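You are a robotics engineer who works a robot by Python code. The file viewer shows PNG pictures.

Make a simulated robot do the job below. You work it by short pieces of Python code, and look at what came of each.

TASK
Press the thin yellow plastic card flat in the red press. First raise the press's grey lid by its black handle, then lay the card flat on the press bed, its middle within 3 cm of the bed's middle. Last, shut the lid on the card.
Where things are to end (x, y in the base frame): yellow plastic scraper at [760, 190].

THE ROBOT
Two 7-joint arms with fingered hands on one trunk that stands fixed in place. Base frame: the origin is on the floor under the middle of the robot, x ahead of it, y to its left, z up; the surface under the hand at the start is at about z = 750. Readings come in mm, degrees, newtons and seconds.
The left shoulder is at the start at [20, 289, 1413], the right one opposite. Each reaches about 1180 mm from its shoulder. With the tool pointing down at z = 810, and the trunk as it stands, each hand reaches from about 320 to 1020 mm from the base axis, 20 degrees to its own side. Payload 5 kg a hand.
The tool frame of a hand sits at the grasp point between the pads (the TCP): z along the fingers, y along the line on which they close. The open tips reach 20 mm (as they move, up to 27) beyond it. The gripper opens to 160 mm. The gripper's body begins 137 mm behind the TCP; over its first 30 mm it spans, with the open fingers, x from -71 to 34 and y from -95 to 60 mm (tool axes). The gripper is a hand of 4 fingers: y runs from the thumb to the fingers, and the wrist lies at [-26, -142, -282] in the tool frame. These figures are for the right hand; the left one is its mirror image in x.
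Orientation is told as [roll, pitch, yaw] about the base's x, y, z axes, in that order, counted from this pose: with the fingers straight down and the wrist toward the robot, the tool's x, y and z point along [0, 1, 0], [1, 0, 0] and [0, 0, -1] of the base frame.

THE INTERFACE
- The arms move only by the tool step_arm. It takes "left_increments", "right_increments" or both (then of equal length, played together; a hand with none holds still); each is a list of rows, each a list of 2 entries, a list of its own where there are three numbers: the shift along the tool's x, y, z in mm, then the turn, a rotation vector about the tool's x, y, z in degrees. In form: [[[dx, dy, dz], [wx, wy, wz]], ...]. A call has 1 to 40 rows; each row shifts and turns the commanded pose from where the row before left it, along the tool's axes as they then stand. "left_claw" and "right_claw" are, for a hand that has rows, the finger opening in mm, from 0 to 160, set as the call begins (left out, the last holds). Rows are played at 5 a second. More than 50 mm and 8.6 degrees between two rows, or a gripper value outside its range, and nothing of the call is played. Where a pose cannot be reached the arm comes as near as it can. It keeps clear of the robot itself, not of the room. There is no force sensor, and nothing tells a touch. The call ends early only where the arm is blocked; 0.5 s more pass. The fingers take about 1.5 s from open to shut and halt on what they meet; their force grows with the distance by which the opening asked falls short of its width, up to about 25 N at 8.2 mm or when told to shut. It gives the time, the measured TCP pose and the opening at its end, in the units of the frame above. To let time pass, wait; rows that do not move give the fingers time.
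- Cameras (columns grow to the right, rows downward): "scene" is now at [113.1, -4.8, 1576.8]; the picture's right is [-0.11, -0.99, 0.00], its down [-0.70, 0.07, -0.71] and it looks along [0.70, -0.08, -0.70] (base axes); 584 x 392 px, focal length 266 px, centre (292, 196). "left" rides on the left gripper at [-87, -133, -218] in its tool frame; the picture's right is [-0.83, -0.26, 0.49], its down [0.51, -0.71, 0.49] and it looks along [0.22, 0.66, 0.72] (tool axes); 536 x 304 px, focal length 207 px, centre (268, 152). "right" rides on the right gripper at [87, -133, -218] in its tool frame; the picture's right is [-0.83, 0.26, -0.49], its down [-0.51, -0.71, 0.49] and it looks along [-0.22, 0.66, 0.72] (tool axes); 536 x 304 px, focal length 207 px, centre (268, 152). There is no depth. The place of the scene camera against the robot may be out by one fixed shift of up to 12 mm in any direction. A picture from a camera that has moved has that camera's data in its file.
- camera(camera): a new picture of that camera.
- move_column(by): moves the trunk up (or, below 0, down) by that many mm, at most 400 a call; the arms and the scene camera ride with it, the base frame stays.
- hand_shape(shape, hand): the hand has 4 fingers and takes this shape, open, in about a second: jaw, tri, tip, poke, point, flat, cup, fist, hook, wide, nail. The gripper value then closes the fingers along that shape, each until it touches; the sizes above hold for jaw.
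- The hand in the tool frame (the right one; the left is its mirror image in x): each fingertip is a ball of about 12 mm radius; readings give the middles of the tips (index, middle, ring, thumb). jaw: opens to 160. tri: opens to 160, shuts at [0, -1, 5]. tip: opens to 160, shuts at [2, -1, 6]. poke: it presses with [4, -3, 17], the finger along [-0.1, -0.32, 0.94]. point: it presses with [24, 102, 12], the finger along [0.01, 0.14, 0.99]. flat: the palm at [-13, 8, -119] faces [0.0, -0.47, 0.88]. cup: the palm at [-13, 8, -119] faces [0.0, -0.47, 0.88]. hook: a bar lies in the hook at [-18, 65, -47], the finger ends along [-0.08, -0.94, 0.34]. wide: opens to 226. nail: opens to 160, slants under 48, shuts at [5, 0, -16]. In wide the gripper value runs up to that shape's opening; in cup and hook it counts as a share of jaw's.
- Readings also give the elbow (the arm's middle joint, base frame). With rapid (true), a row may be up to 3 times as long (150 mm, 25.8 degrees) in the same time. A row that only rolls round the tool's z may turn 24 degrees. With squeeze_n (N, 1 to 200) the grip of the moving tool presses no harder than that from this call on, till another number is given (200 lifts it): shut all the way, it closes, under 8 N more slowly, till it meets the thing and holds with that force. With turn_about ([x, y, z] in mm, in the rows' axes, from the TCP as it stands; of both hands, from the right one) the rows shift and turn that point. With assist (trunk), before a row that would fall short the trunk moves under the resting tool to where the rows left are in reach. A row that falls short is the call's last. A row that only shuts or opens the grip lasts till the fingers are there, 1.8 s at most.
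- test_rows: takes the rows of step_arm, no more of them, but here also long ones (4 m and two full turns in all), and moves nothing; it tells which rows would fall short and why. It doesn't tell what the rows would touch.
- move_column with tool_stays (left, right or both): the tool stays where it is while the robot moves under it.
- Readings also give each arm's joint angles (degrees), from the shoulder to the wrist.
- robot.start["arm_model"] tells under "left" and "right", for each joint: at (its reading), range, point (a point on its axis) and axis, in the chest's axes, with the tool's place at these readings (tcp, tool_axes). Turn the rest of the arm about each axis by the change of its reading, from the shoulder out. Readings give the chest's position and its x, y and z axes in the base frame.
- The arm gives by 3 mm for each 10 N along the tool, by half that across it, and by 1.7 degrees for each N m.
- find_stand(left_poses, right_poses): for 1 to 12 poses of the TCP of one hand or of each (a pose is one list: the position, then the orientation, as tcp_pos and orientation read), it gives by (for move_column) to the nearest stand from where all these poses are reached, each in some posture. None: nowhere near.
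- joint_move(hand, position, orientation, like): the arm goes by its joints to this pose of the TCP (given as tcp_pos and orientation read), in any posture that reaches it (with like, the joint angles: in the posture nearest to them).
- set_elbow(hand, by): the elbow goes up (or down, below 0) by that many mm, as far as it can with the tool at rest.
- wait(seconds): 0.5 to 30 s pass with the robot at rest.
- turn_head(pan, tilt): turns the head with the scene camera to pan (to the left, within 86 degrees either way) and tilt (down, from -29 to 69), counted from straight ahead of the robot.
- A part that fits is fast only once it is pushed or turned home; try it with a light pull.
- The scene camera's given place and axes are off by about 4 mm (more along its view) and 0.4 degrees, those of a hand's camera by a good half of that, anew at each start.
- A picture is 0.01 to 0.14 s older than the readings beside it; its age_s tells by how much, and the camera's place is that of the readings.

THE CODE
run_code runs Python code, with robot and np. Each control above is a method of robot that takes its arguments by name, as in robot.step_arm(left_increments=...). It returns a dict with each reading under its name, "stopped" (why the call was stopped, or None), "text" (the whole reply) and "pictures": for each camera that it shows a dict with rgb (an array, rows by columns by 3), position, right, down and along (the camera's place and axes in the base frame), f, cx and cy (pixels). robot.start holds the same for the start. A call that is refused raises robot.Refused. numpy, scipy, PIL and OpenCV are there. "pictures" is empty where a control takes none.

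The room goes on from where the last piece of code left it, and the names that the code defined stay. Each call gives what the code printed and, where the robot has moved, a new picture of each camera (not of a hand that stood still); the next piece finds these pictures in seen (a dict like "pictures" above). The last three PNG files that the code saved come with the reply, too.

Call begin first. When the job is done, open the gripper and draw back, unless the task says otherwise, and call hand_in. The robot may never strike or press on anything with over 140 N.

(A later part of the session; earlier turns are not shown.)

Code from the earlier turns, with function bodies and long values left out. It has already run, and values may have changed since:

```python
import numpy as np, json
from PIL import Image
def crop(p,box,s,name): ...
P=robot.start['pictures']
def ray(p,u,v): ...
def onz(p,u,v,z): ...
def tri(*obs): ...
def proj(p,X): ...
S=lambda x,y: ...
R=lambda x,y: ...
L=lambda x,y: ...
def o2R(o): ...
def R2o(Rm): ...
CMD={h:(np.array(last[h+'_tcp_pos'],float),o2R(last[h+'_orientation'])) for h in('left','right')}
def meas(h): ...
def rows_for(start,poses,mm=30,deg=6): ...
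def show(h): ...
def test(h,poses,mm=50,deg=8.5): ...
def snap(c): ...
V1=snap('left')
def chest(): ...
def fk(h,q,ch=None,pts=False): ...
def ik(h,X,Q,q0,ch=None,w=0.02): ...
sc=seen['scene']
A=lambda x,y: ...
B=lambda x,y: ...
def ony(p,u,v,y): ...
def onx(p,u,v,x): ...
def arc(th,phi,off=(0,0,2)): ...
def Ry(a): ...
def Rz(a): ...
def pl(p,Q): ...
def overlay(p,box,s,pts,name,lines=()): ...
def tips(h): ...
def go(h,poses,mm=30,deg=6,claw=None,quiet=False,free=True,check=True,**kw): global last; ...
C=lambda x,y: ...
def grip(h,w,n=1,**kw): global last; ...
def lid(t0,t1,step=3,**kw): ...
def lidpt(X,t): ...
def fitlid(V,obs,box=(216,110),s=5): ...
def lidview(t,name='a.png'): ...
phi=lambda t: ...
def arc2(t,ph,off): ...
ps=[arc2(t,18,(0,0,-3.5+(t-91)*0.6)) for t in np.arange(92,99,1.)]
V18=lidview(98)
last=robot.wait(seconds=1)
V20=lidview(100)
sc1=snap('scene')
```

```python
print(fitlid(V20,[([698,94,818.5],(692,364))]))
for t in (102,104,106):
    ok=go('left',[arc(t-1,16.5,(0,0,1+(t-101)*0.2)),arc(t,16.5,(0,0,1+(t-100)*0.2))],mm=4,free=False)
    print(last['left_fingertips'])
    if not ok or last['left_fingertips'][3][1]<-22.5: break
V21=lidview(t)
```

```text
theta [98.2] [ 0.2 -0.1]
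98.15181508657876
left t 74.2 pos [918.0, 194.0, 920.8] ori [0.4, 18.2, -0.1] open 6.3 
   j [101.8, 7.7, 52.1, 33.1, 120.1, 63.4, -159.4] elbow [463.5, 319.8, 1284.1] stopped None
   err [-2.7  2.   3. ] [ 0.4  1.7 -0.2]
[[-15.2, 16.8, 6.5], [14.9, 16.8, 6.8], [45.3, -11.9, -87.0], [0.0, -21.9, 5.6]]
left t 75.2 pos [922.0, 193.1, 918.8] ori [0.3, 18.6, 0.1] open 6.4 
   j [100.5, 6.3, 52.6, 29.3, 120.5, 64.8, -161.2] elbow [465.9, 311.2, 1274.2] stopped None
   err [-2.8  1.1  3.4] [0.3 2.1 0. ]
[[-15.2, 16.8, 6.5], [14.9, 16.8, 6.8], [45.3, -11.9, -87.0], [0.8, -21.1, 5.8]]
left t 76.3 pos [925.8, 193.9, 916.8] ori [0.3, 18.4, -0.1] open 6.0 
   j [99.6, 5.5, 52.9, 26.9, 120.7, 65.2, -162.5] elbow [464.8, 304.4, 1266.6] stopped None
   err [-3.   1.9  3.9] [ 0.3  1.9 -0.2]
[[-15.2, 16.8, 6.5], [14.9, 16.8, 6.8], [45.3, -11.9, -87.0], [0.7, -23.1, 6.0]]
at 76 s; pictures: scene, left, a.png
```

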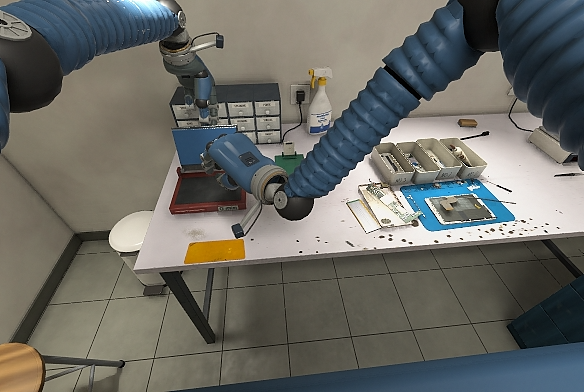

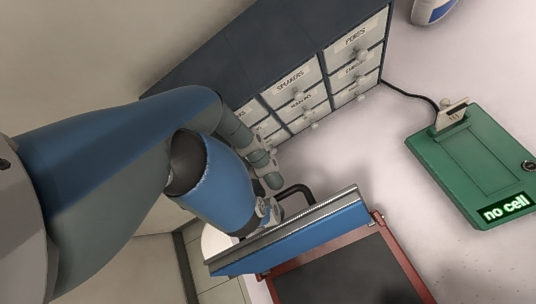

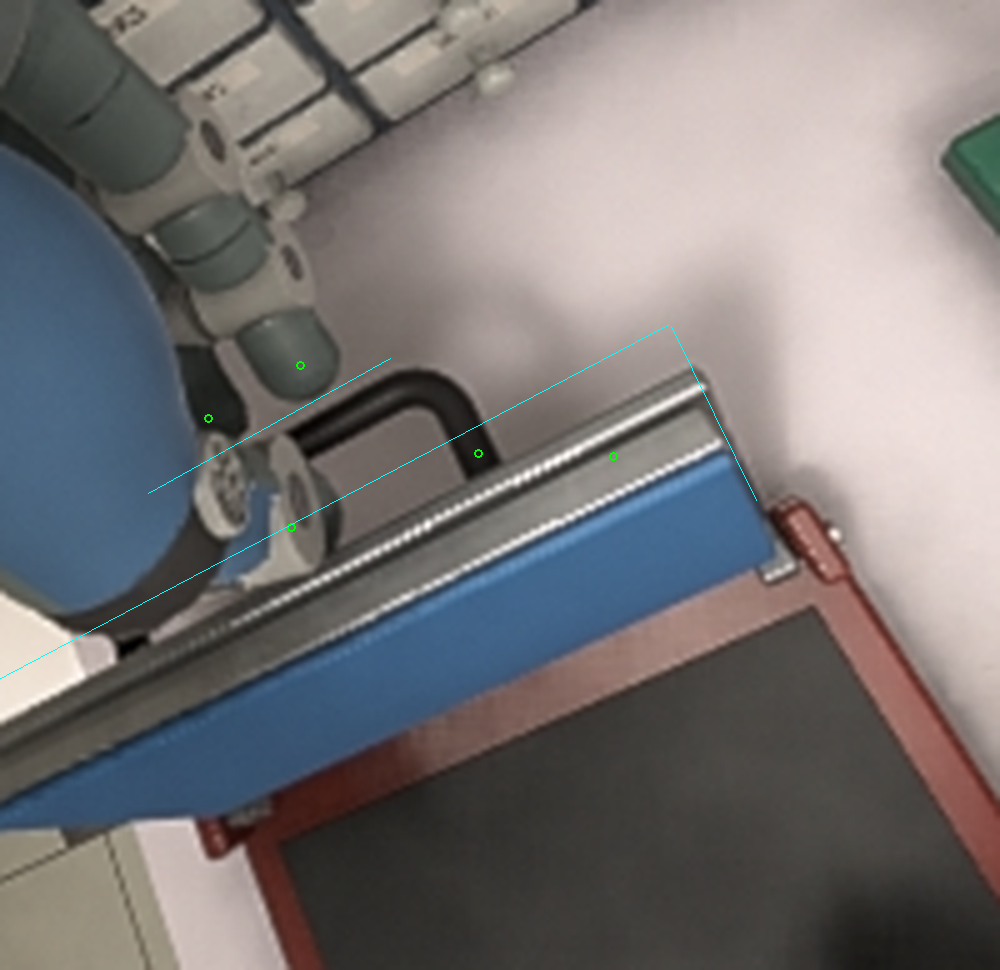

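```python
sc2=snap('scene')
print(fitlid(V21,[([698,94,818.5],(699,368))]))
go('left',[arc(t,17.5,(0,0,0)) for t in (104,103,102,101,100)],mm=4,free=False)
print(last['left_fingertips'])
last=robot.wait(seconds=1)
V22=lidview(100)
sc3=snap('scene')
ims=[Image.fromarray(s['rgb']).crop((160,110,260,225)).resize((500,575),Image.LANCZOS) for s in (sc,sc2,sc3)]
o=Image.new('RGB',(1500,575));[o.paste(i,(500*k,0)) for k,i in enumerate(ims)];o.save('b.png')
```

```text
theta [101.5] [-0.  0.]
101.52001309150961
left t 78.2 pos [914.3, 193.6, 920.2] ori [0.3, 19.1, 0.1] open 5.2 
   j [101.6, 7.6, 52.5, 32.7, 120.1, 64.5, -159.6] elbow [466.0, 320.1, 1280.8] stopped None
   err [-1.9  1.6  1.1] [0.3 1.6 0. ]
[[-15.2, 16.8, 6.5], [14.9, 16.8, 6.8], [45.3, -11.9, -87.0], [-0.1, -16.0, 5.1]]
at 79 s; pictures: scene, left, a.png, b.png
```

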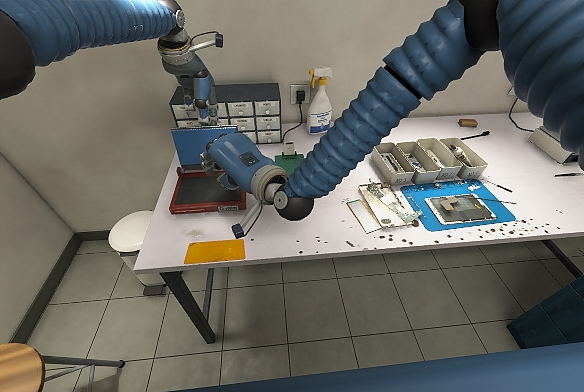

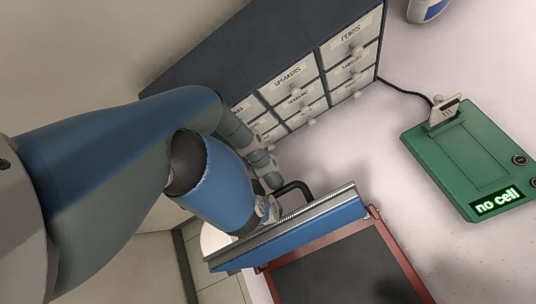

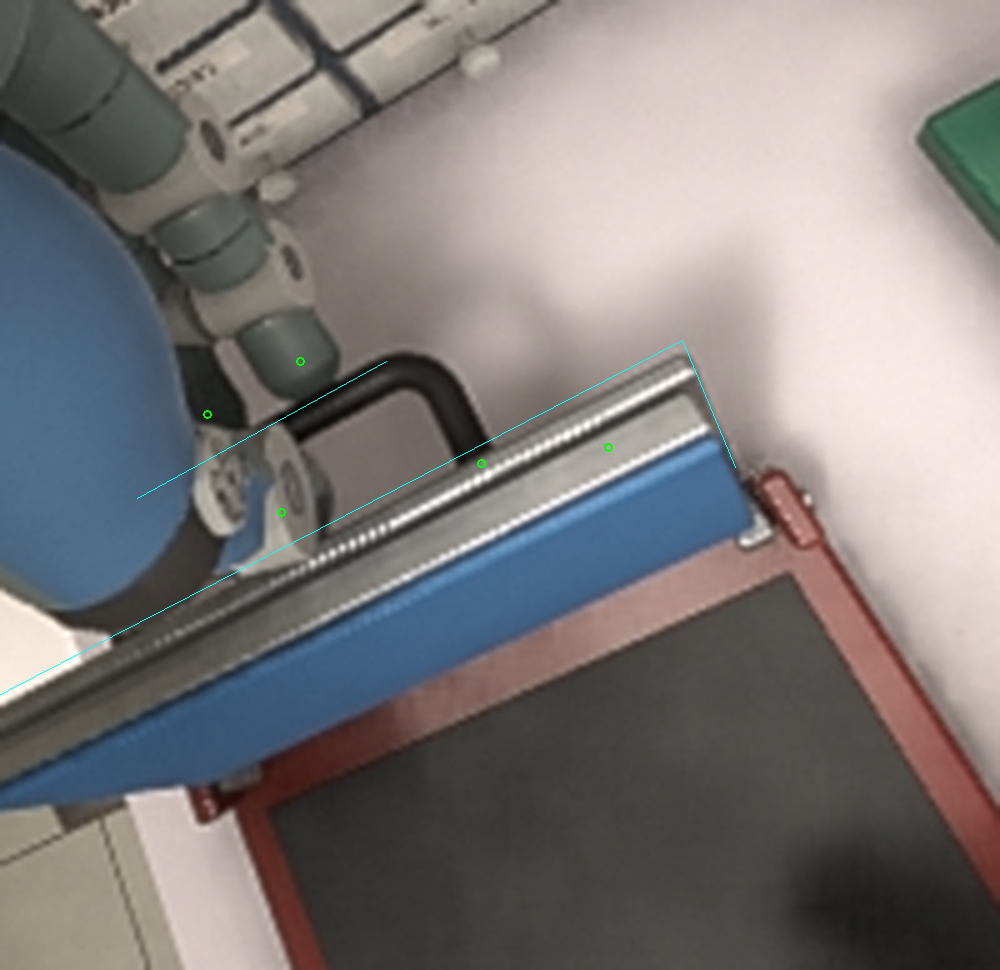

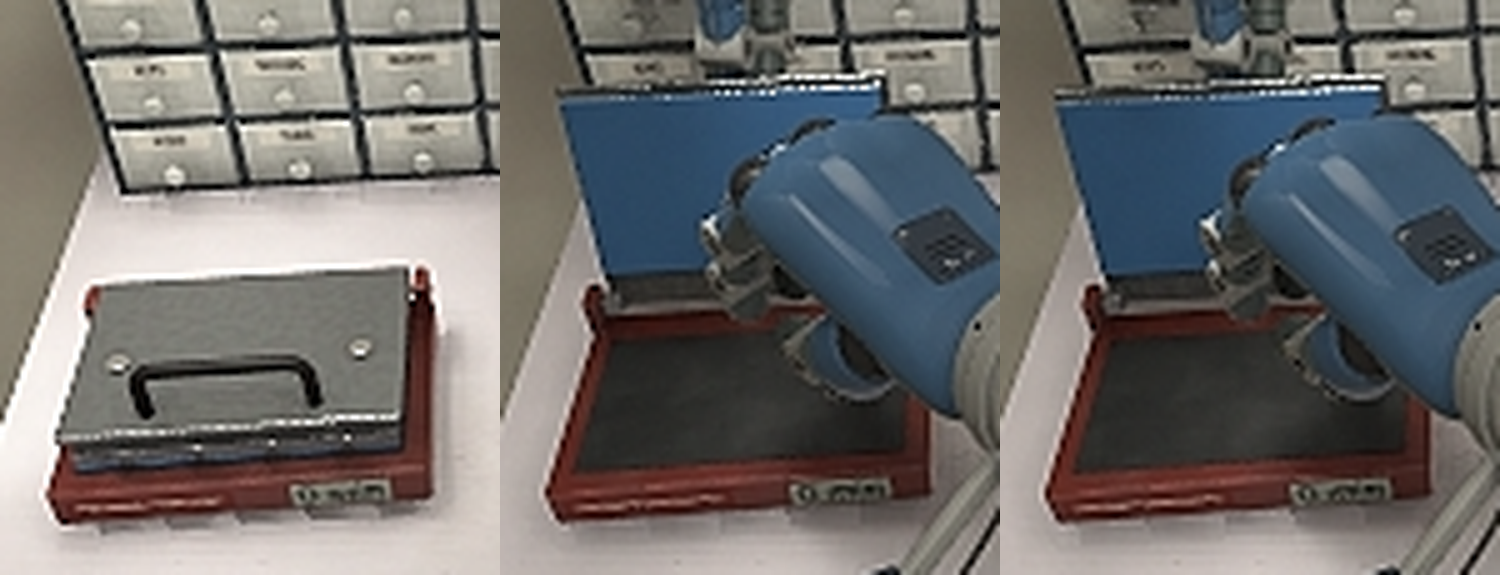

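```python
go('left',[arc(t,18,(0,0,-1-(99-t)*0.45)) for t in (99,98,97,96,95,94,93)],mm=4,free=False)
print(last['left_fingertips'])
V23=lidview(93)
go('right',[([640,110,930],Rz(35)@o2R([0,-40,0]))],mm=20)
show('left')
W2=snap('right')
```

```text
left t 81.3 pos [900.9, 193.7, 925.6] ori [0.1, 18.7, -0.2] open 8.2 
   j [104.9, 10.9, 51.5, 41.8, 118.6, 61.8, -155.1] elbow [454.0, 346.4, 1304.1] stopped None
   err [0.8 1.7 2. ] [ 0.1  0.7 -0.2]
[[-15.2, 16.8, 6.5], [14.9, 16.8, 6.8], [45.3, -11.9, -87.0], [-0.1, -17.3, 4.1]]
right t 82.8 pos [640.5, 110.9, 931.1] ori [-0.1, -40.2, 34.8] open 4.7 
   j [117.3, 6.8, 37.4, 123.9, -9.9, 67.8, -36.3] elbow [431.1, -320.1, 1392.8] stopped None
   err [0.5 0.9 1.1] [ 0.1 -0.2 -0.3]
left t 82.8 pos [901.9, 193.6, 926.0] ori [-0.1, 18.5, 0.0] open 7.4 
   j [105.3, 10.3, 49.3, 41.4, 121.1, 61.0, -155.9] elbow [456.0, 343.2, 1310.7] stopped None
at 83 s; pictures: scene, right, left, a.png
```

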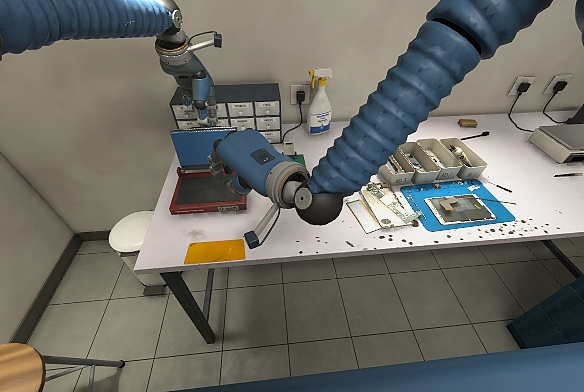

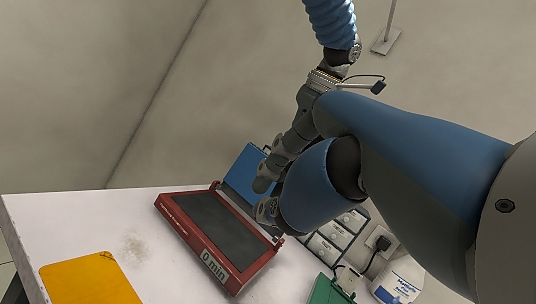

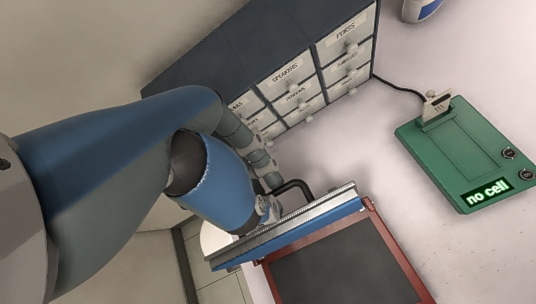

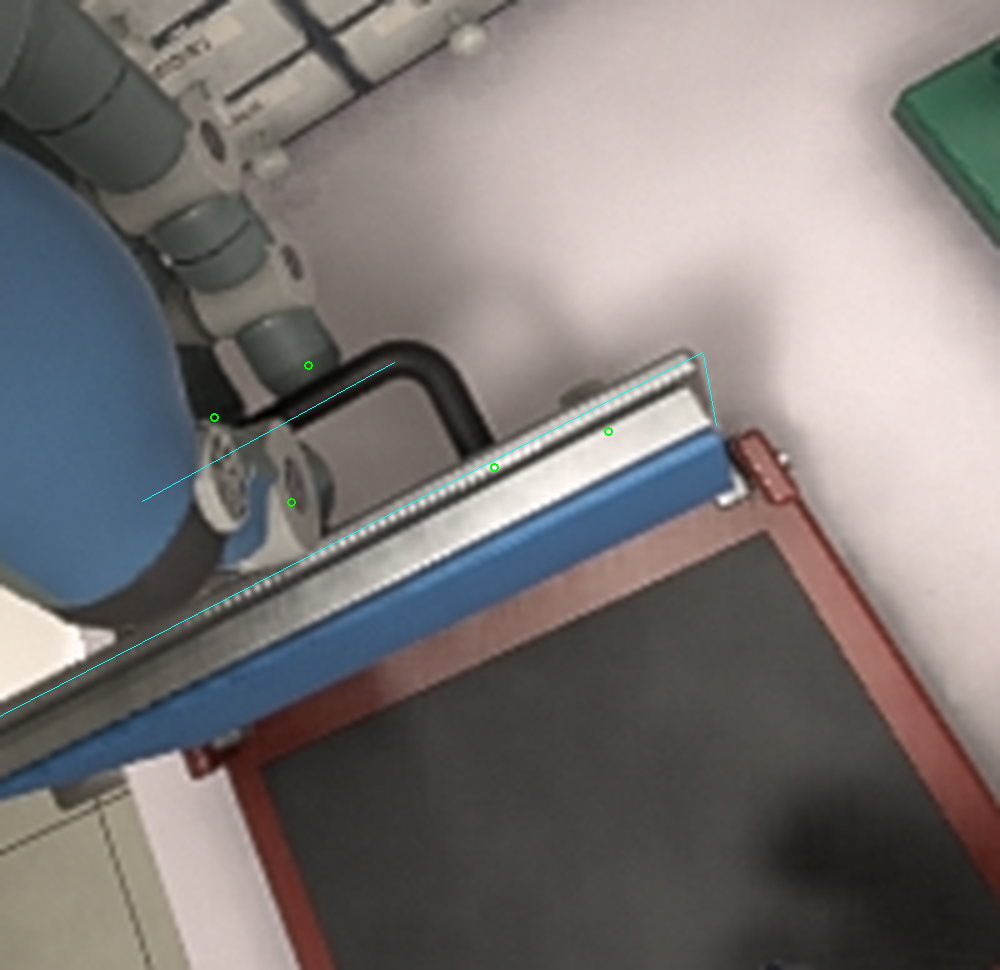

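```python
import cv2
def cardpts(p,z=751,box=None):
    hsv=cv2.cvtColor(p['rgb'],cv2.COLOR_RGB2HSV)
    m=((hsv[...,0]>12)&(hsv[...,0]<30)&(hsv[...,1]>150)&(hsv[...,2]>70)).astype(np.uint8)
    n,lab,st,_=cv2.connectedComponentsWithStats(m)
    k=1+np.argmax(st[1:,4]);m=(lab==k).astype(np.uint8)
    c=max(cv2.findContours(m,cv2.RETR_EXTERNAL,cv2.CHAIN_APPROX_NONE)[0],key=len)[:,0,:]
    X=np.array([onz(p,u+.5,v+.5,z) for u,v in c])
    r=cv2.minAreaRect(X[:,:2].astype(np.float32))
    print('card',np.round(r[0],1),np.round(r[1],1),round(r[2],1),'x',X[:,0].min().round(1),X[:,0].max().round(1),'y',X[:,1].min().round(1),X[:,1].max().round(1))
    return X
for p in (V1,sc,P['scene'],W2): cardpts(p)
def Gp(tilt,yaw): return Ry(tilt)@Rz(yaw)@o2R([0,-90,0])
CMD['right']=meas('right')
Qs=Rz(20)@o2R([0,0,0])
pA=[([558,163,850],Qs),([558,163,768],Qs),([531,163,768],Qs),([531,163,820],Qs)]
test('right',pA)
for tilt,yaw in((15,25),(20,25),(20,15),(25,25),(20,35)):
    G=Gp(tilt,yaw)
    print(tilt,yaw)
    test('right',[([531,163,820],Qs),([470,150,800],Gp(45,yaw)),([450,150,760],G),([490,163,752],G),([490,163,800],G),([620,180,860],Gp(40,yaw)),([745,190,825],Gp(40,yaw))])
```

```text
card [544.2 163. ] [158.8  66.7] 89.9 x 510.9 577.7 y 83.7 242.5
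card [545.1 153.7] [158.6  66.8] 89.6 x 511.4 578.9 y 74.6 233.2
card [543.7 154.5] [158.3  66.5] 89.3 x 510.5 577.5 y 75.6 234.0
card [543.8 194.2] [90.7 66.9] 89.4 x 510.5 577.6 y 148.5 239.8
11 every row is in reach
right fingertips at the last pose, as now bent (base frame): [[540.0, 181.0, 813.0], [551.0, 152.0, 814.0], [537.0, 116.0, 907.0], [516.0, 157.0, 815.0]]
15 25
24 every row is in reach
right fingertips at the last pose, as now bent (base frame): [[754.0, 206.0, 836.0], [764.0, 177.0, 828.0], [692.0, 112.0, 855.0], [738.0, 191.0, 809.0]]
20 25
23 every row is in reach
right fingertips at the last pose, as now bent (base frame): [[754.0, 205.0, 836.0], [764.0, 177.0, 828.0], [692.0, 112.0, 855.0], [738.0, 191.0, 809.0]]
20 15
23 right hand would fall short: row 11, 12, 13, 14, 15 (row 11: the arm would meet the robot's body; short by 8.0 mm and 6.0 degrees; another posture of the arm reaches the last pose; with assist the robot looks for a place from which the rows are in reach)
right fingertips at the last pose, as now bent (base frame): [[756.0, 205.0, 835.0], [762.0, 175.0, 830.0], [683.0, 123.0, 863.0], [738.0, 191.0, 809.0]]
25 25
23 every row is in reach
right fingertips at the last pose, as now bent (base frame): [[754.0, 206.0, 836.0], [764.0, 177.0, 828.0], [692.0, 112.0, 855.0], [738.0, 191.0, 809.0]]
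20 35
24 every row is in reach
right fingertips at the last pose, as now bent (base frame): [[752.0, 205.0, 838.0], [766.0, 180.0, 827.0], [703.0, 103.0, 845.0], [738.0, 192.0, 810.0]]
at 83 s; pictures: scene
```

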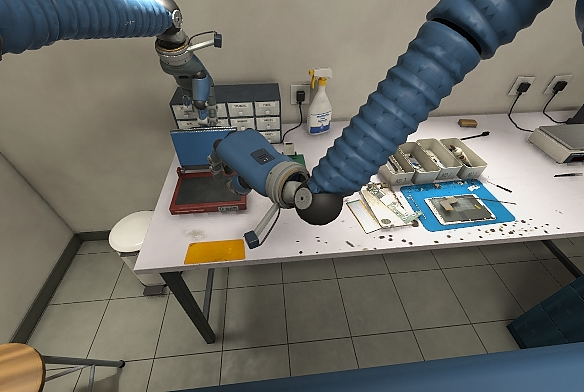

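```python
Qs=Rz(15)@o2R([0,0,0])
go('right',[([570,150,860],Qs),([555,161,790],Qs)],mm=25,claw=4)
go('right',[([555,161,776],Qs)],mm=5)
print(np.round(tips('right'),1));show('left')
W3=snap('right');_=cardpts(W3)
```

```text
right t 86.5 pos [556.5, 160.1, 790.0] ori [0.0, 0.3, 15.1] open 4.7 
   j [118.9, -12.8, 45.3, 106.9, 58.1, 45.7, -55.8] elbow [411.3, -168.0, 1399.5] stopped None
   err [ 1.5 -0.9  0. ] [-0.1  0.3  0.1]
right t 87.5 pos [554.2, 160.9, 774.9] ori [-0.3, -0.1, 15.1] open 4.7 
   j [115.1, -11.5, 46.7, 106.6, 55.5, 49.6, -56.6] elbow [419.2, -176.0, 1374.0] stopped None
   err [-0.8 -0.1 -1.1] [-0.3 -0.2  0.1]
[[564.9 179.5 768.8]
 [572.4 148.9 769.6]
 [555.1 115.2 863. ]
 [538.7 157.  769.8]]
left t 87.5 pos [901.7, 193.9, 925.9] ori [-0.1, 18.5, -0.1] open 8.0 
   j [105.3, 10.2, 49.3, 41.4, 121.0, 61.1, -155.8] elbow [452.2, 342.2, 1307.3] stopped None
card [539.2 160.6] [ 65.8 156.6] 0.0 x 506.3 572.1 y 82.3 238.9
at 88 s; pictures: scene, right
```

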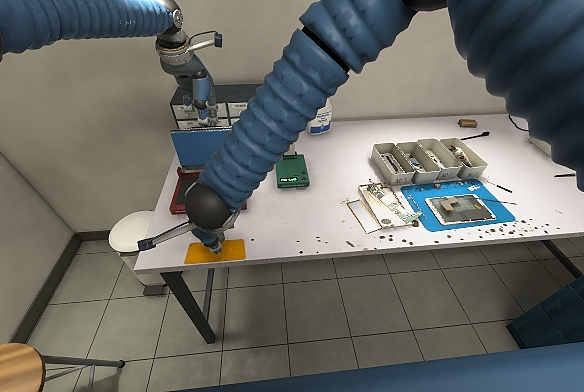

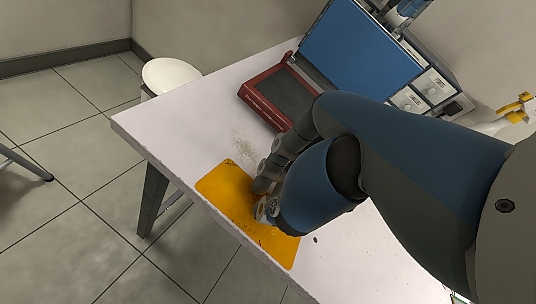

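```python
grip('right',0,2,squeeze_n=6)
go('right',[([552,161,773],Qs)],mm=3)
for z in np.arange(771,760,-1.5):
    go('right',[([552,161,z],Qs)],mm=3,free=False,quiet=True,check=False)
    p,_=meas('right');print(z,p,round(p[2]-z,1),last['right_orientation'],[t[2] for t in last['right_fingertips']],np.round([t[2] for t in tips('right')],1))
    if p[2]-z>2.2:break
W4=snap('right');crop(W4,(170,140,330,290),6,'a.png')
```

```text
right t 88.8 pos [554.3, 160.6, 774.9] ori [-0.3, -0.1, 15.0] open 0.0 
   j [115.1, -11.5, 46.7, 106.6, 55.5, 49.5, -56.6] elbow [422.8, -174.4, 1376.1] stopped None
[[15.0, 9.1, 6.4], [-15.0, 9.1, 5.4], [-44.5, -10.2, -97.0], [0.0, -8.4, 3.7]]
right t 89.7 pos [552.0, 161.9, 773.6] ori [0.3, 0.2, 15.0] open 0.0 
   j [114.8, -11.1, 46.7, 106.7, 55.2, 49.2, -56.3] elbow [427.2, -177.6, 1371.8] stopped None
   err [0.  0.9 0.6] [ 0.2  0.3 -0. ]
771.0 [551.1 161.6 773.2] 2.2 [0.3, 0.2, 15.0] [6.4, 5.4, -103.4, 3.7] [766.8 767.7 876.4 769.5]
at 90 s; pictures: scene, right, a.png
```

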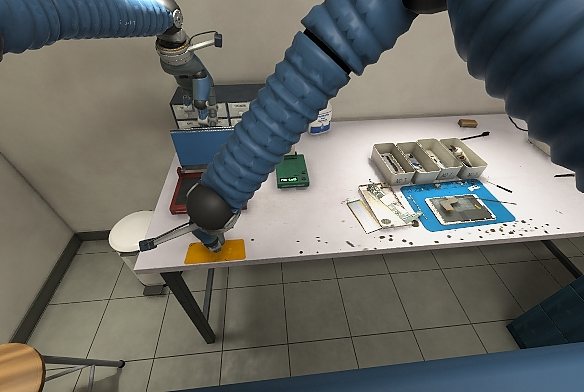

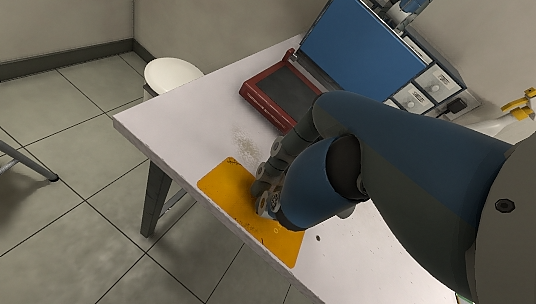

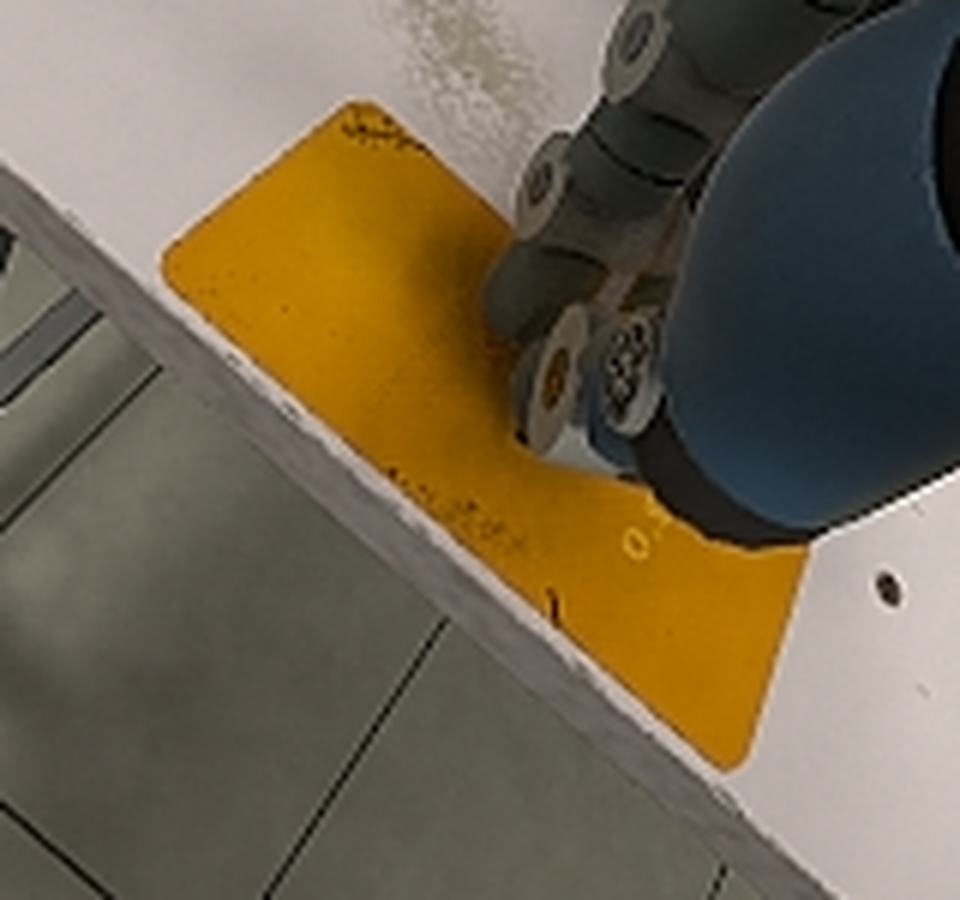

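```python
for z in np.arange(769.5,759,-1.5):
    go('right',[([552,161,z],Qs)],mm=3,free=False,quiet=True,check=False)
    p,_=meas('right');print(z,p,round(p[2]-z,1),last['right_orientation'],last['right_fingertips'],np.round([t[2] for t in tips('right')],1))
    if p[2]-z>3.6:break
W4=snap('right');crop(W4,(170,140,330,290),6,'a.png')
```

```text
769.5 [550.9 161.1 771.4] 1.9 [0.4, 0.2, 14.9] [[15.0, 9.1, 6.4], [-15.0, 9.1, 5.4], [-44.8, -6.6, -103.4], [0.0, -8.4, 3.7]] [765.1 765.9 874.5 767.7]
768.0 [551.2 161.3 771.3] 3.3 [0.4, 0.2, 14.9] [[15.1, 7.8, 5.8], [-15.0, 9.1, 5.4], [-44.8, -6.6, -103.4], [0.0, -8.4, 3.7]] [765.6 765.8 874.4 767.6]
766.5 [551.4 161.4 771.3] 4.8 [0.4, 0.3, 15.0] [[15.1, 7.8, 5.8], [-15.0, 9.1, 5.4], [-44.8, -6.6, -103.4], [0.0, -8.4, 3.7]] [765.6 765.7 874.4 767.6]
at 91 s; pictures: scene, a.png
```

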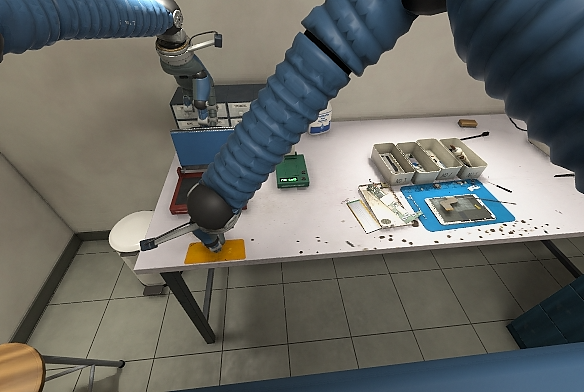

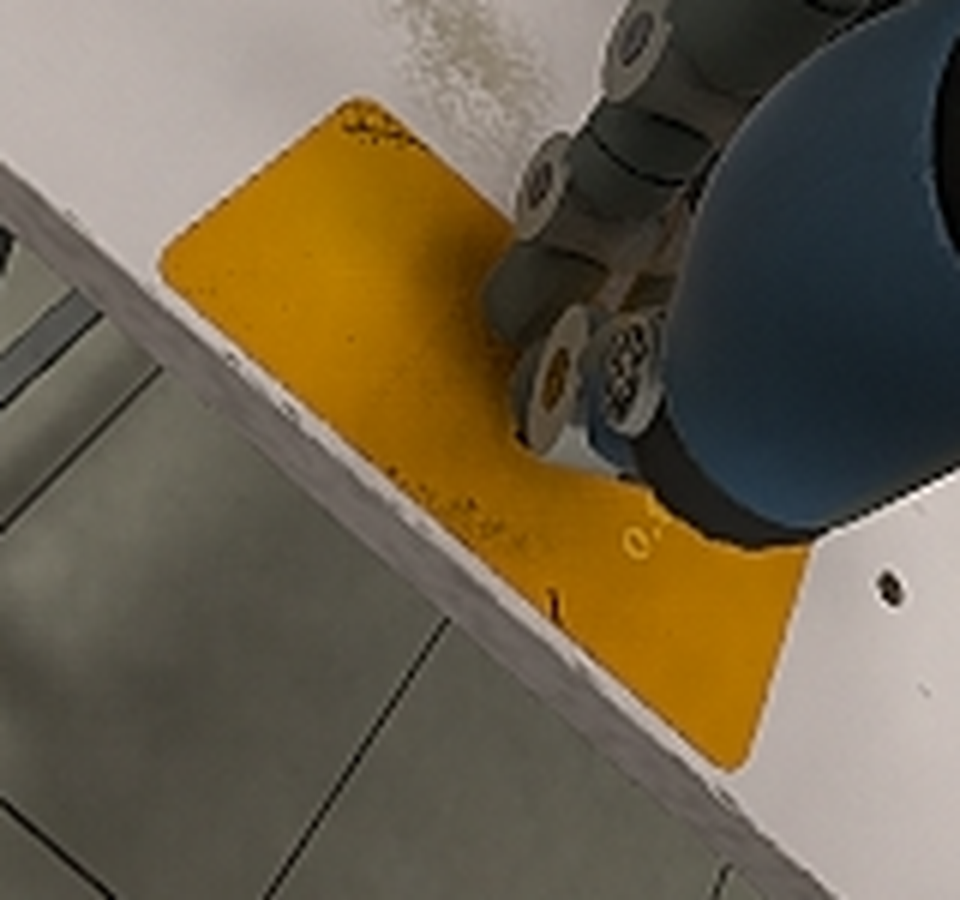

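```python
X0=cardpts(W4,748)
go('right',[([552,161,768.5],Qs),([538,161,768.5],Qs)],mm=3,free=False)
W5=snap('right');crop(W5,(170,140,330,290),6,'a.png');X1=cardpts(W5,748)
```

```text
card [541.5 160.7] [158.4  66.8] 89.8 x 508.2 575.1 y 81.6 239.9
right t 93.3 pos [537.7, 161.0, 771.6] ori [0.4, 0.1, 14.9] open 0.0 
   j [114.7, -11.5, 47.0, 108.3, 54.2, 50.4, -54.3] elbow [422.2, -177.9, 1373.3] stopped None
   err [-0.3  0.   3.1] [ 0.4  0.2 -0.1]
card [536.1 160.4] [157.7  66.1] 89.8 x 502.9 569.3 y 81.6 239.3
at 93 s; pictures: scene, right, a.png
```

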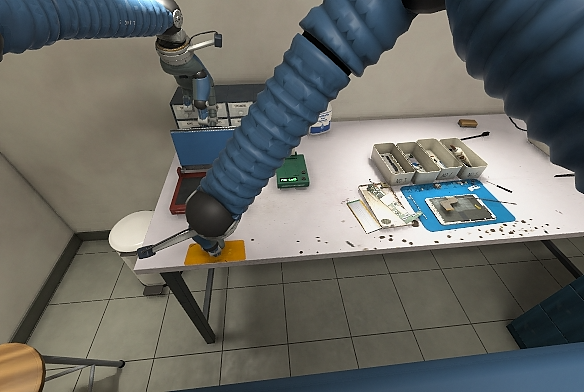

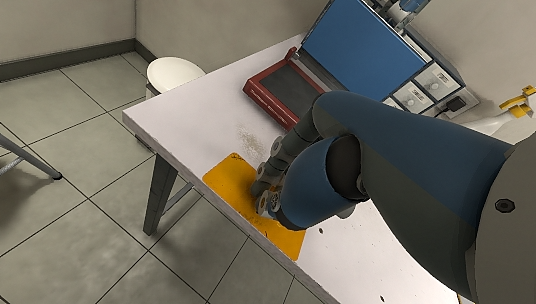

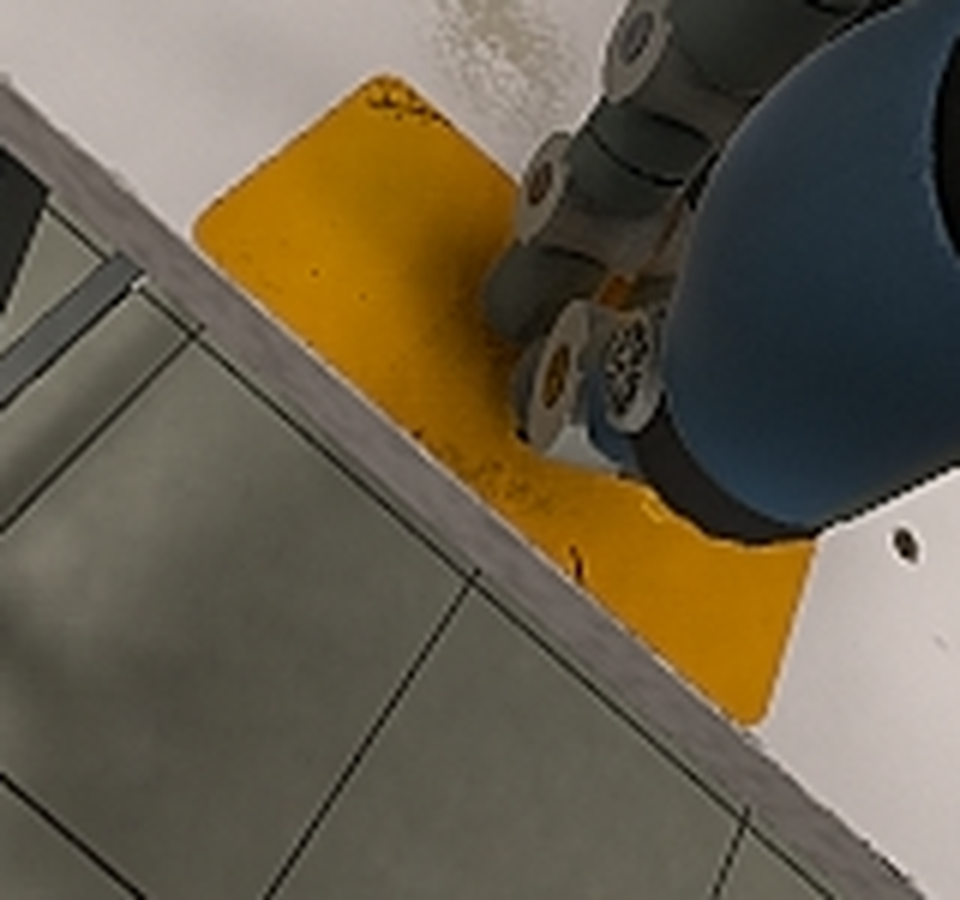

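```python
go('right',[([538,161,765.5],Qs)],mm=2,free=False);print(last['right_fingertips'])
W5=snap('right');X1=cardpts(W5,748)
go('right',[([528,161,765.5],Qs)],mm=2,free=False);print(last['right_fingertips'])
W6=snap('right');crop(W6,(170,140,330,290),6,'a.png');X1=cardpts(W6,748)
```

```text
right t 93.9 pos [537.7, 161.3, 771.5] ori [0.4, 0.1, 14.9] open 0.0 
   j [114.7, -11.6, 46.9, 108.1, 54.2, 50.3, -54.4] elbow [423.5, -171.2, 1370.3] stopped None
   err [-0.3  0.3  6. ] [ 0.4  0.2 -0.1]
[[14.5, 8.2, 6.7], [-15.0, 9.1, 5.4], [-44.8, -6.6, -103.4], [-0.3, -8.1, 4.0]]
card [536.1 160.6] [157.6  66.1] 89.8 x 502.9 569.3 y 81.9 239.5
right t 95.3 pos [530.7, 162.3, 771.4] ori [0.5, -0.2, 15.0] open 0.0 
   j [114.6, -11.4, 47.6, 109.3, 53.5, 51.7, -53.5] elbow [425.1, -174.9, 1368.9] stopped None
   err [2.7 1.3 5.9] [ 0.5 -0.1  0. ]
[[14.5, 8.2, 6.7], [-15.0, 9.1, 5.4], [-44.8, -6.6, -103.4], [-0.3, -8.1, 4.0]]
card [537.7 160. ] [158.6  67.1] 89.8 x 504.0 571.4 y 80.8 239.4
at 95 s; pictures: scene, right, a.png
```

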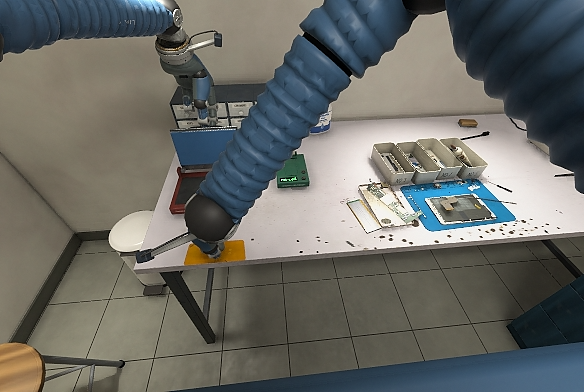

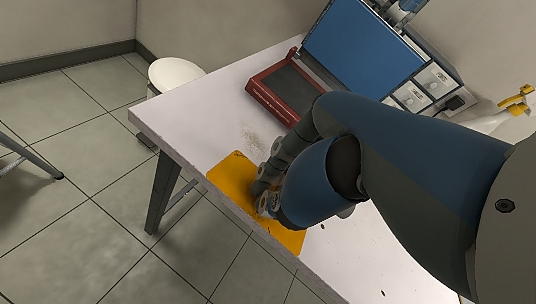

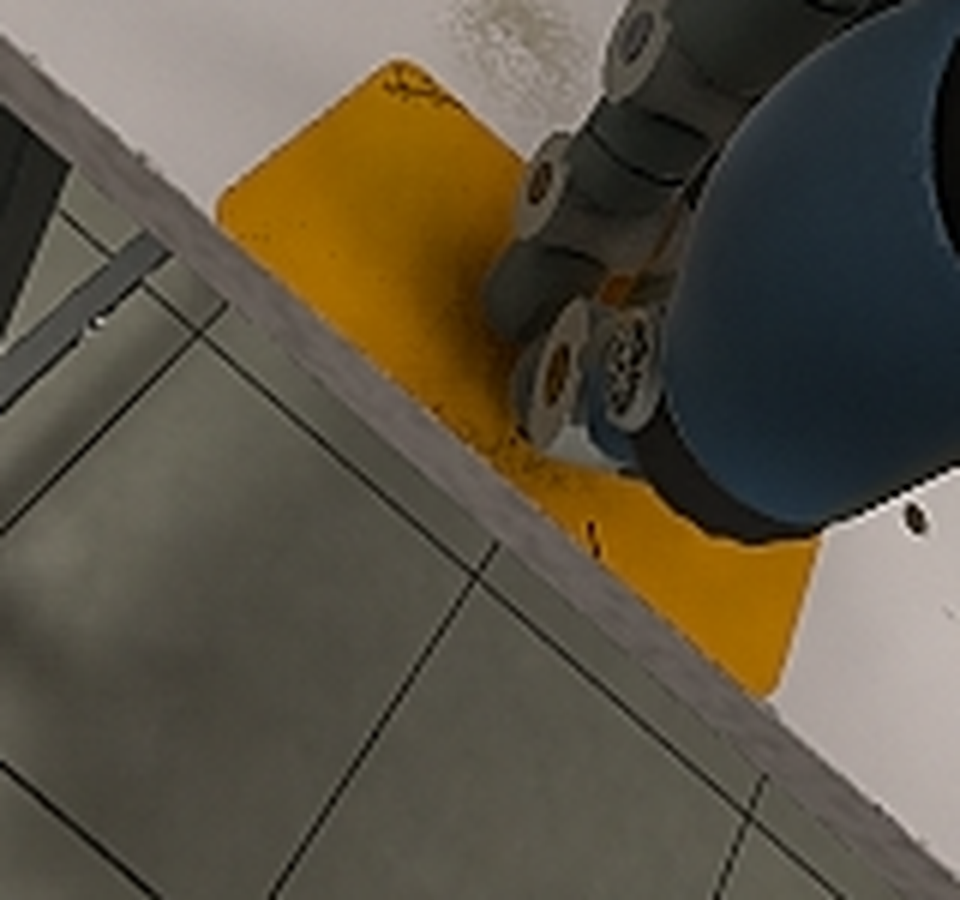

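```python
go('right',[([530,161,775],Qs),([530,161,790],Qs)],mm=5,free=False)
W7=snap('right');X1=cardpts(W7,748)
crop(W7,(190,140,320,280),8,'a.png')
crop(snap('scene'),(170,225,270,285),10,'b.png')
```

```text
right t 96.8 pos [530.7, 159.8, 791.5] ori [0.4, 0.3, 15.0] open 0.0 
   j [117.1, -10.7, 48.7, 110.2, 56.3, 51.0, -55.2] elbow [415.7, -182.1, 1386.6] stopped None
   err [ 0.7 -1.2  1.5] [ 0.3  0.4 -0. ]
card [537.1 159.1] [158.5  67.1] 89.8 x 503.5 570.9 y 79.9 238.4
at 97 s; pictures: scene, right, a.png, b.png
```

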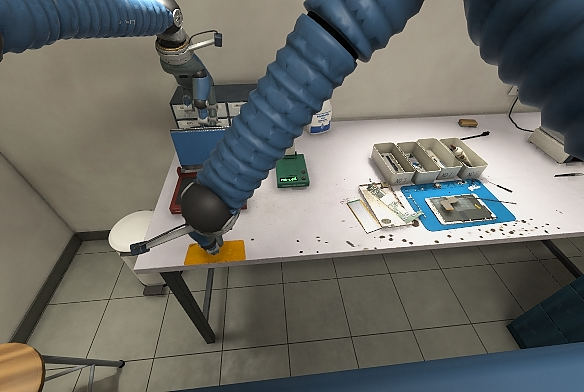

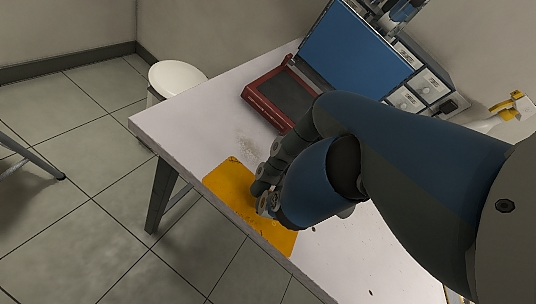

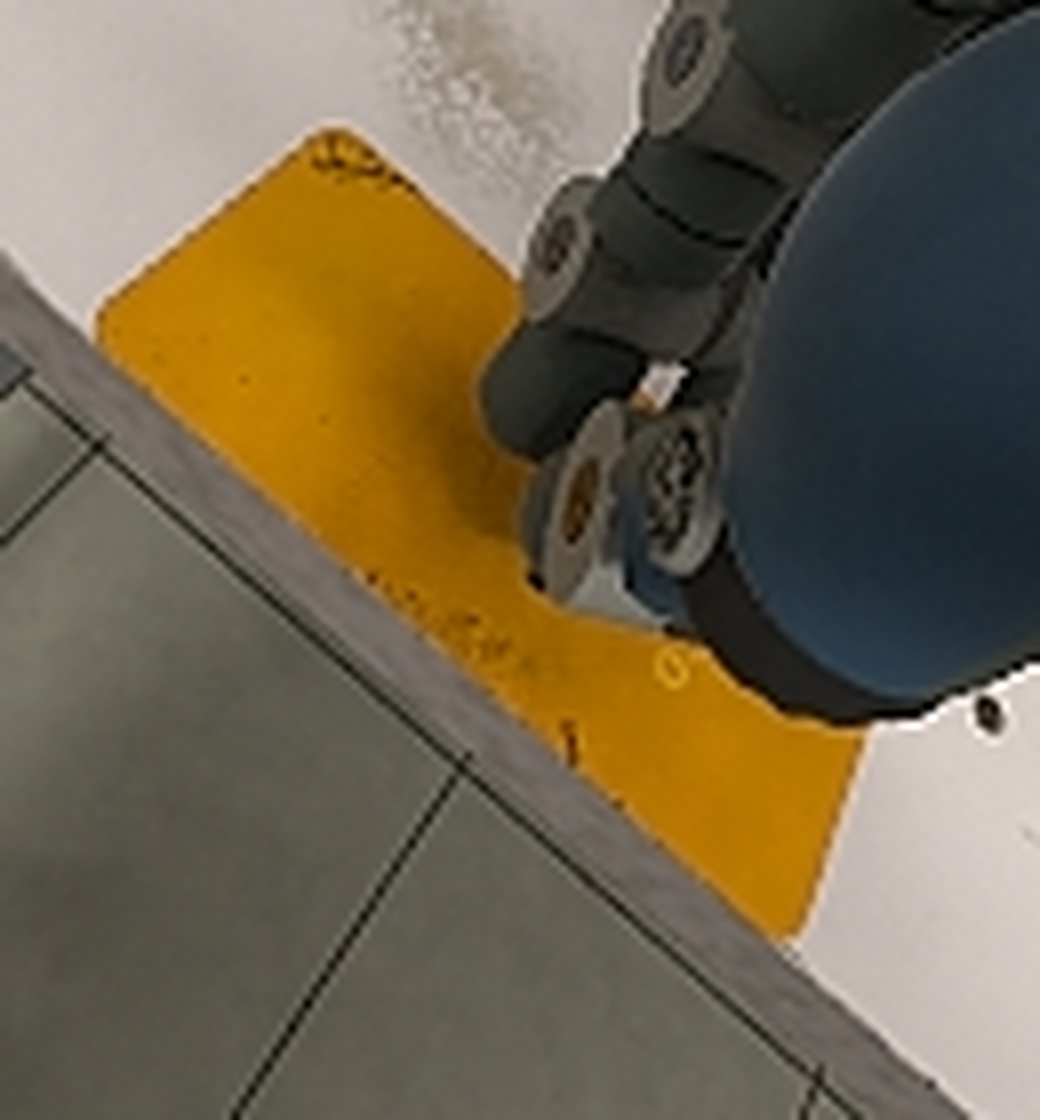

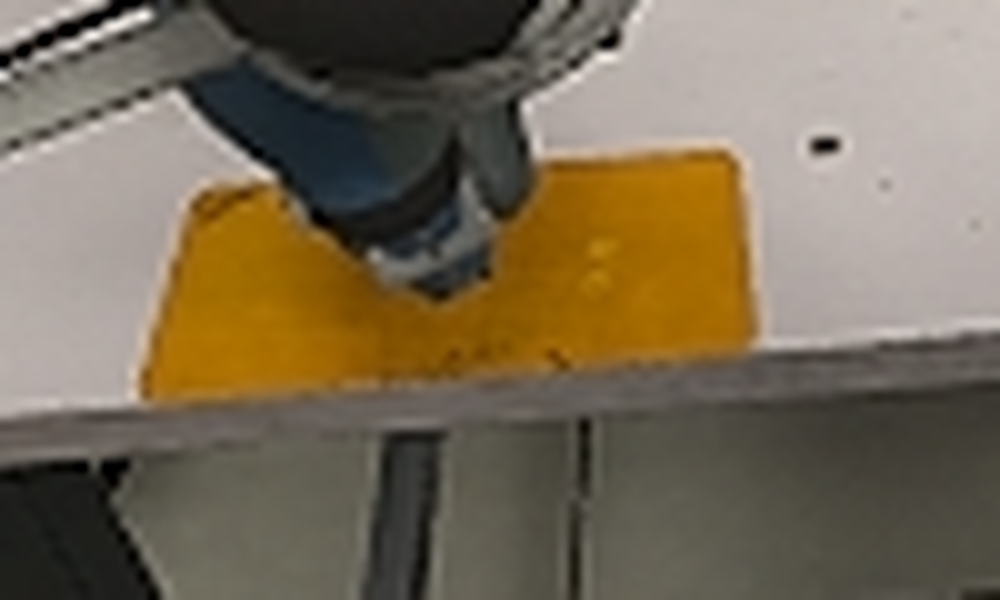

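```python
go('right',[([548,160,778],Qs)],mm=6,free=False,quiet=True)
go('right',[([548,160,770.5],Qs)],mm=2,free=False)
for x in (543,538,533):
    go('right',[([x,160,770.5],Qs)],mm=2.5,free=False)
    W8=snap('right');X1=cardpts(W8,748)
crop(W8,(170,140,330,290),6,'a.png')
```

```text
right t 99.3 pos [548.1, 160.1, 771.7] ori [0.3, 0.1, 14.9] open 0.0 
   j [114.7, -11.2, 46.7, 107.2, 54.8, 49.4, -55.8] elbow [423.6, -177.3, 1369.7] stopped None
   err [0.1 0.1 1.2] [ 0.3  0.2 -0.1]
right t 100.1 pos [543.6, 161.0, 771.0] ori [0.3, 0.0, 14.9] open 0.0 
   j [114.8, -11.3, 46.9, 107.7, 54.6, 49.9, -55.1] elbow [422.5, -173.3, 1373.2] stopped None
   err [0.6 1.  0.5] [ 0.3  0.1 -0.1]
card [536.3 159.8] [158.1  67.1] 90.0 x 502.7 569.8 y 80.7 238.8
right t 100.9 pos [540.2, 160.3, 771.8] ori [0.3, 0.0, 14.9] open 0.0 
   j [114.9, -11.4, 47.0, 108.4, 54.3, 50.4, -54.5] elbow [421.6, -176.6, 1372.5] stopped None
   err [2.2 0.3 1.3] [ 0.3  0.1 -0.1]
card [535.1 159.9] [158.5  67.4] 89.8 x 501.5 569.1 y 80.8 239.3
right t 101.7 pos [533.4, 159.2, 770.8] ori [0.3, 0.0, 14.9] open 0.0 
   j [115.0, -11.5, 47.2, 109.1, 54.0, 50.9, -53.8] elbow [422.4, -176.5, 1372.7] stopped None
   err [ 0.4 -0.8  0.3] [ 0.3  0.1 -0.1]
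card [532.9 160.2] [159.2  67.7] 89.9 x 498.9 566.8 y 80.6 239.8
at 102 s; pictures: scene, right, a.png
```

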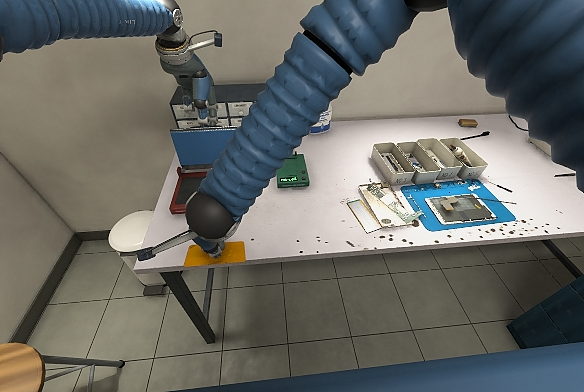

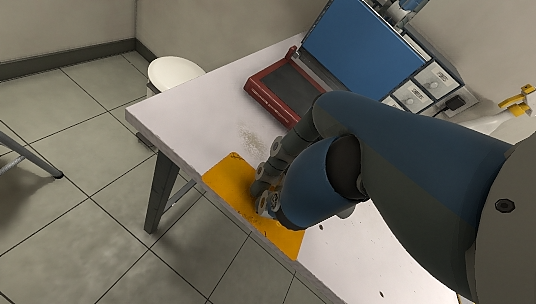

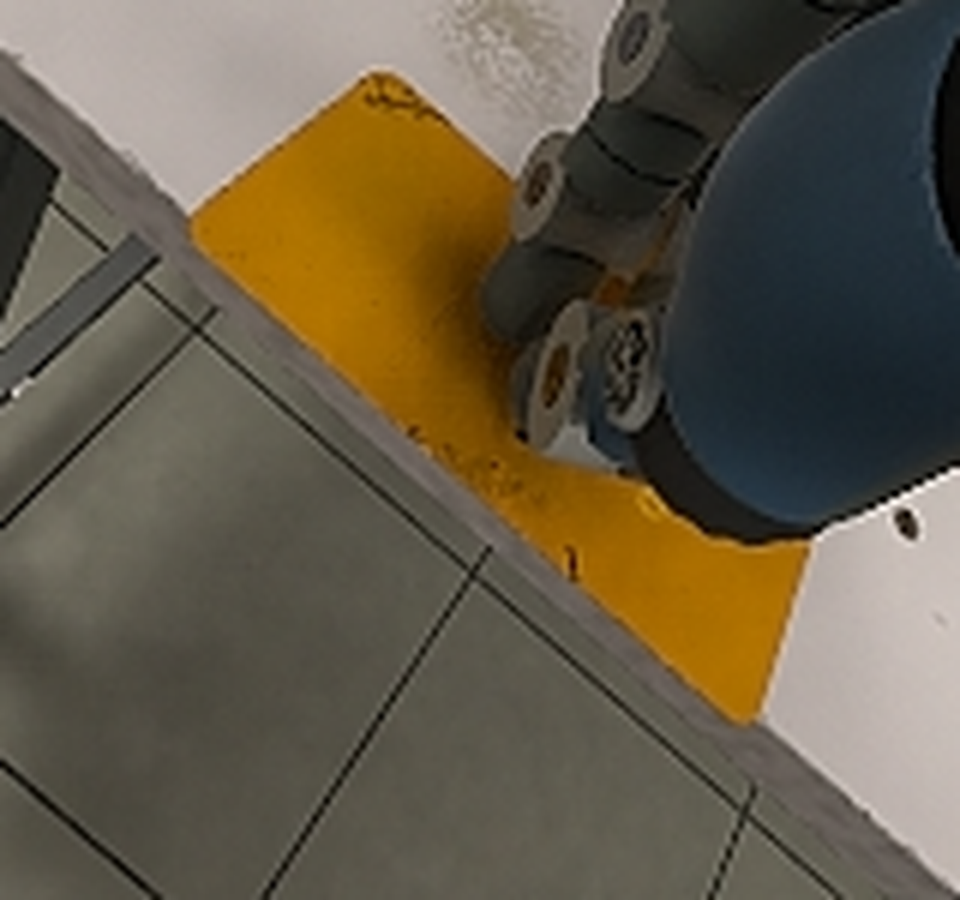

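```python
T=tips('right')
def circ(p,X,r):
    d=np.array(X)-p['position'];d/=np.linalg.norm(d);a=np.cross(d,[0,0,1]);a/=np.linalg.norm(a);b=np.cross(d,a)
    c=[X+r*(a*np.cos(t)+b*np.sin(t)) for t in np.linspace(0,2*np.pi,25)]
    return list(zip(c[:-1],c[1:]))
overlay(W8,(220,150,310,240),11,T,'a.png',circ(W8,T[0],12)+circ(W8,T[3],12))
go('right',[([533,160,785],Qs)],mm=5,free=False)
Qs0=o2R([0,4,0])
test('right',[([570,160,785],Qs0),([570,160,771],Qs0),([535,160,771],Qs0)])
```

```text
right t 102.8 pos [534.7, 158.5, 785.2] ori [0.3, 0.1, 14.9] open 0.0 
   j [116.3, -10.8, 48.2, 109.6, 55.6, 50.7, -55.2] elbow [418.7, -178.4, 1381.7] stopped None
   err [ 1.7 -1.5  0.2] [ 0.3  0.2 -0.1]
4 every row is in reach
right fingertips at the last pose, as now bent (base frame): [[543.0, 175.0, 765.0], [544.0, 145.0, 765.0], [535.0, 114.0, 875.0], [527.0, 160.0, 768.0]]
at 103 s; pictures: scene, right, a.png
```

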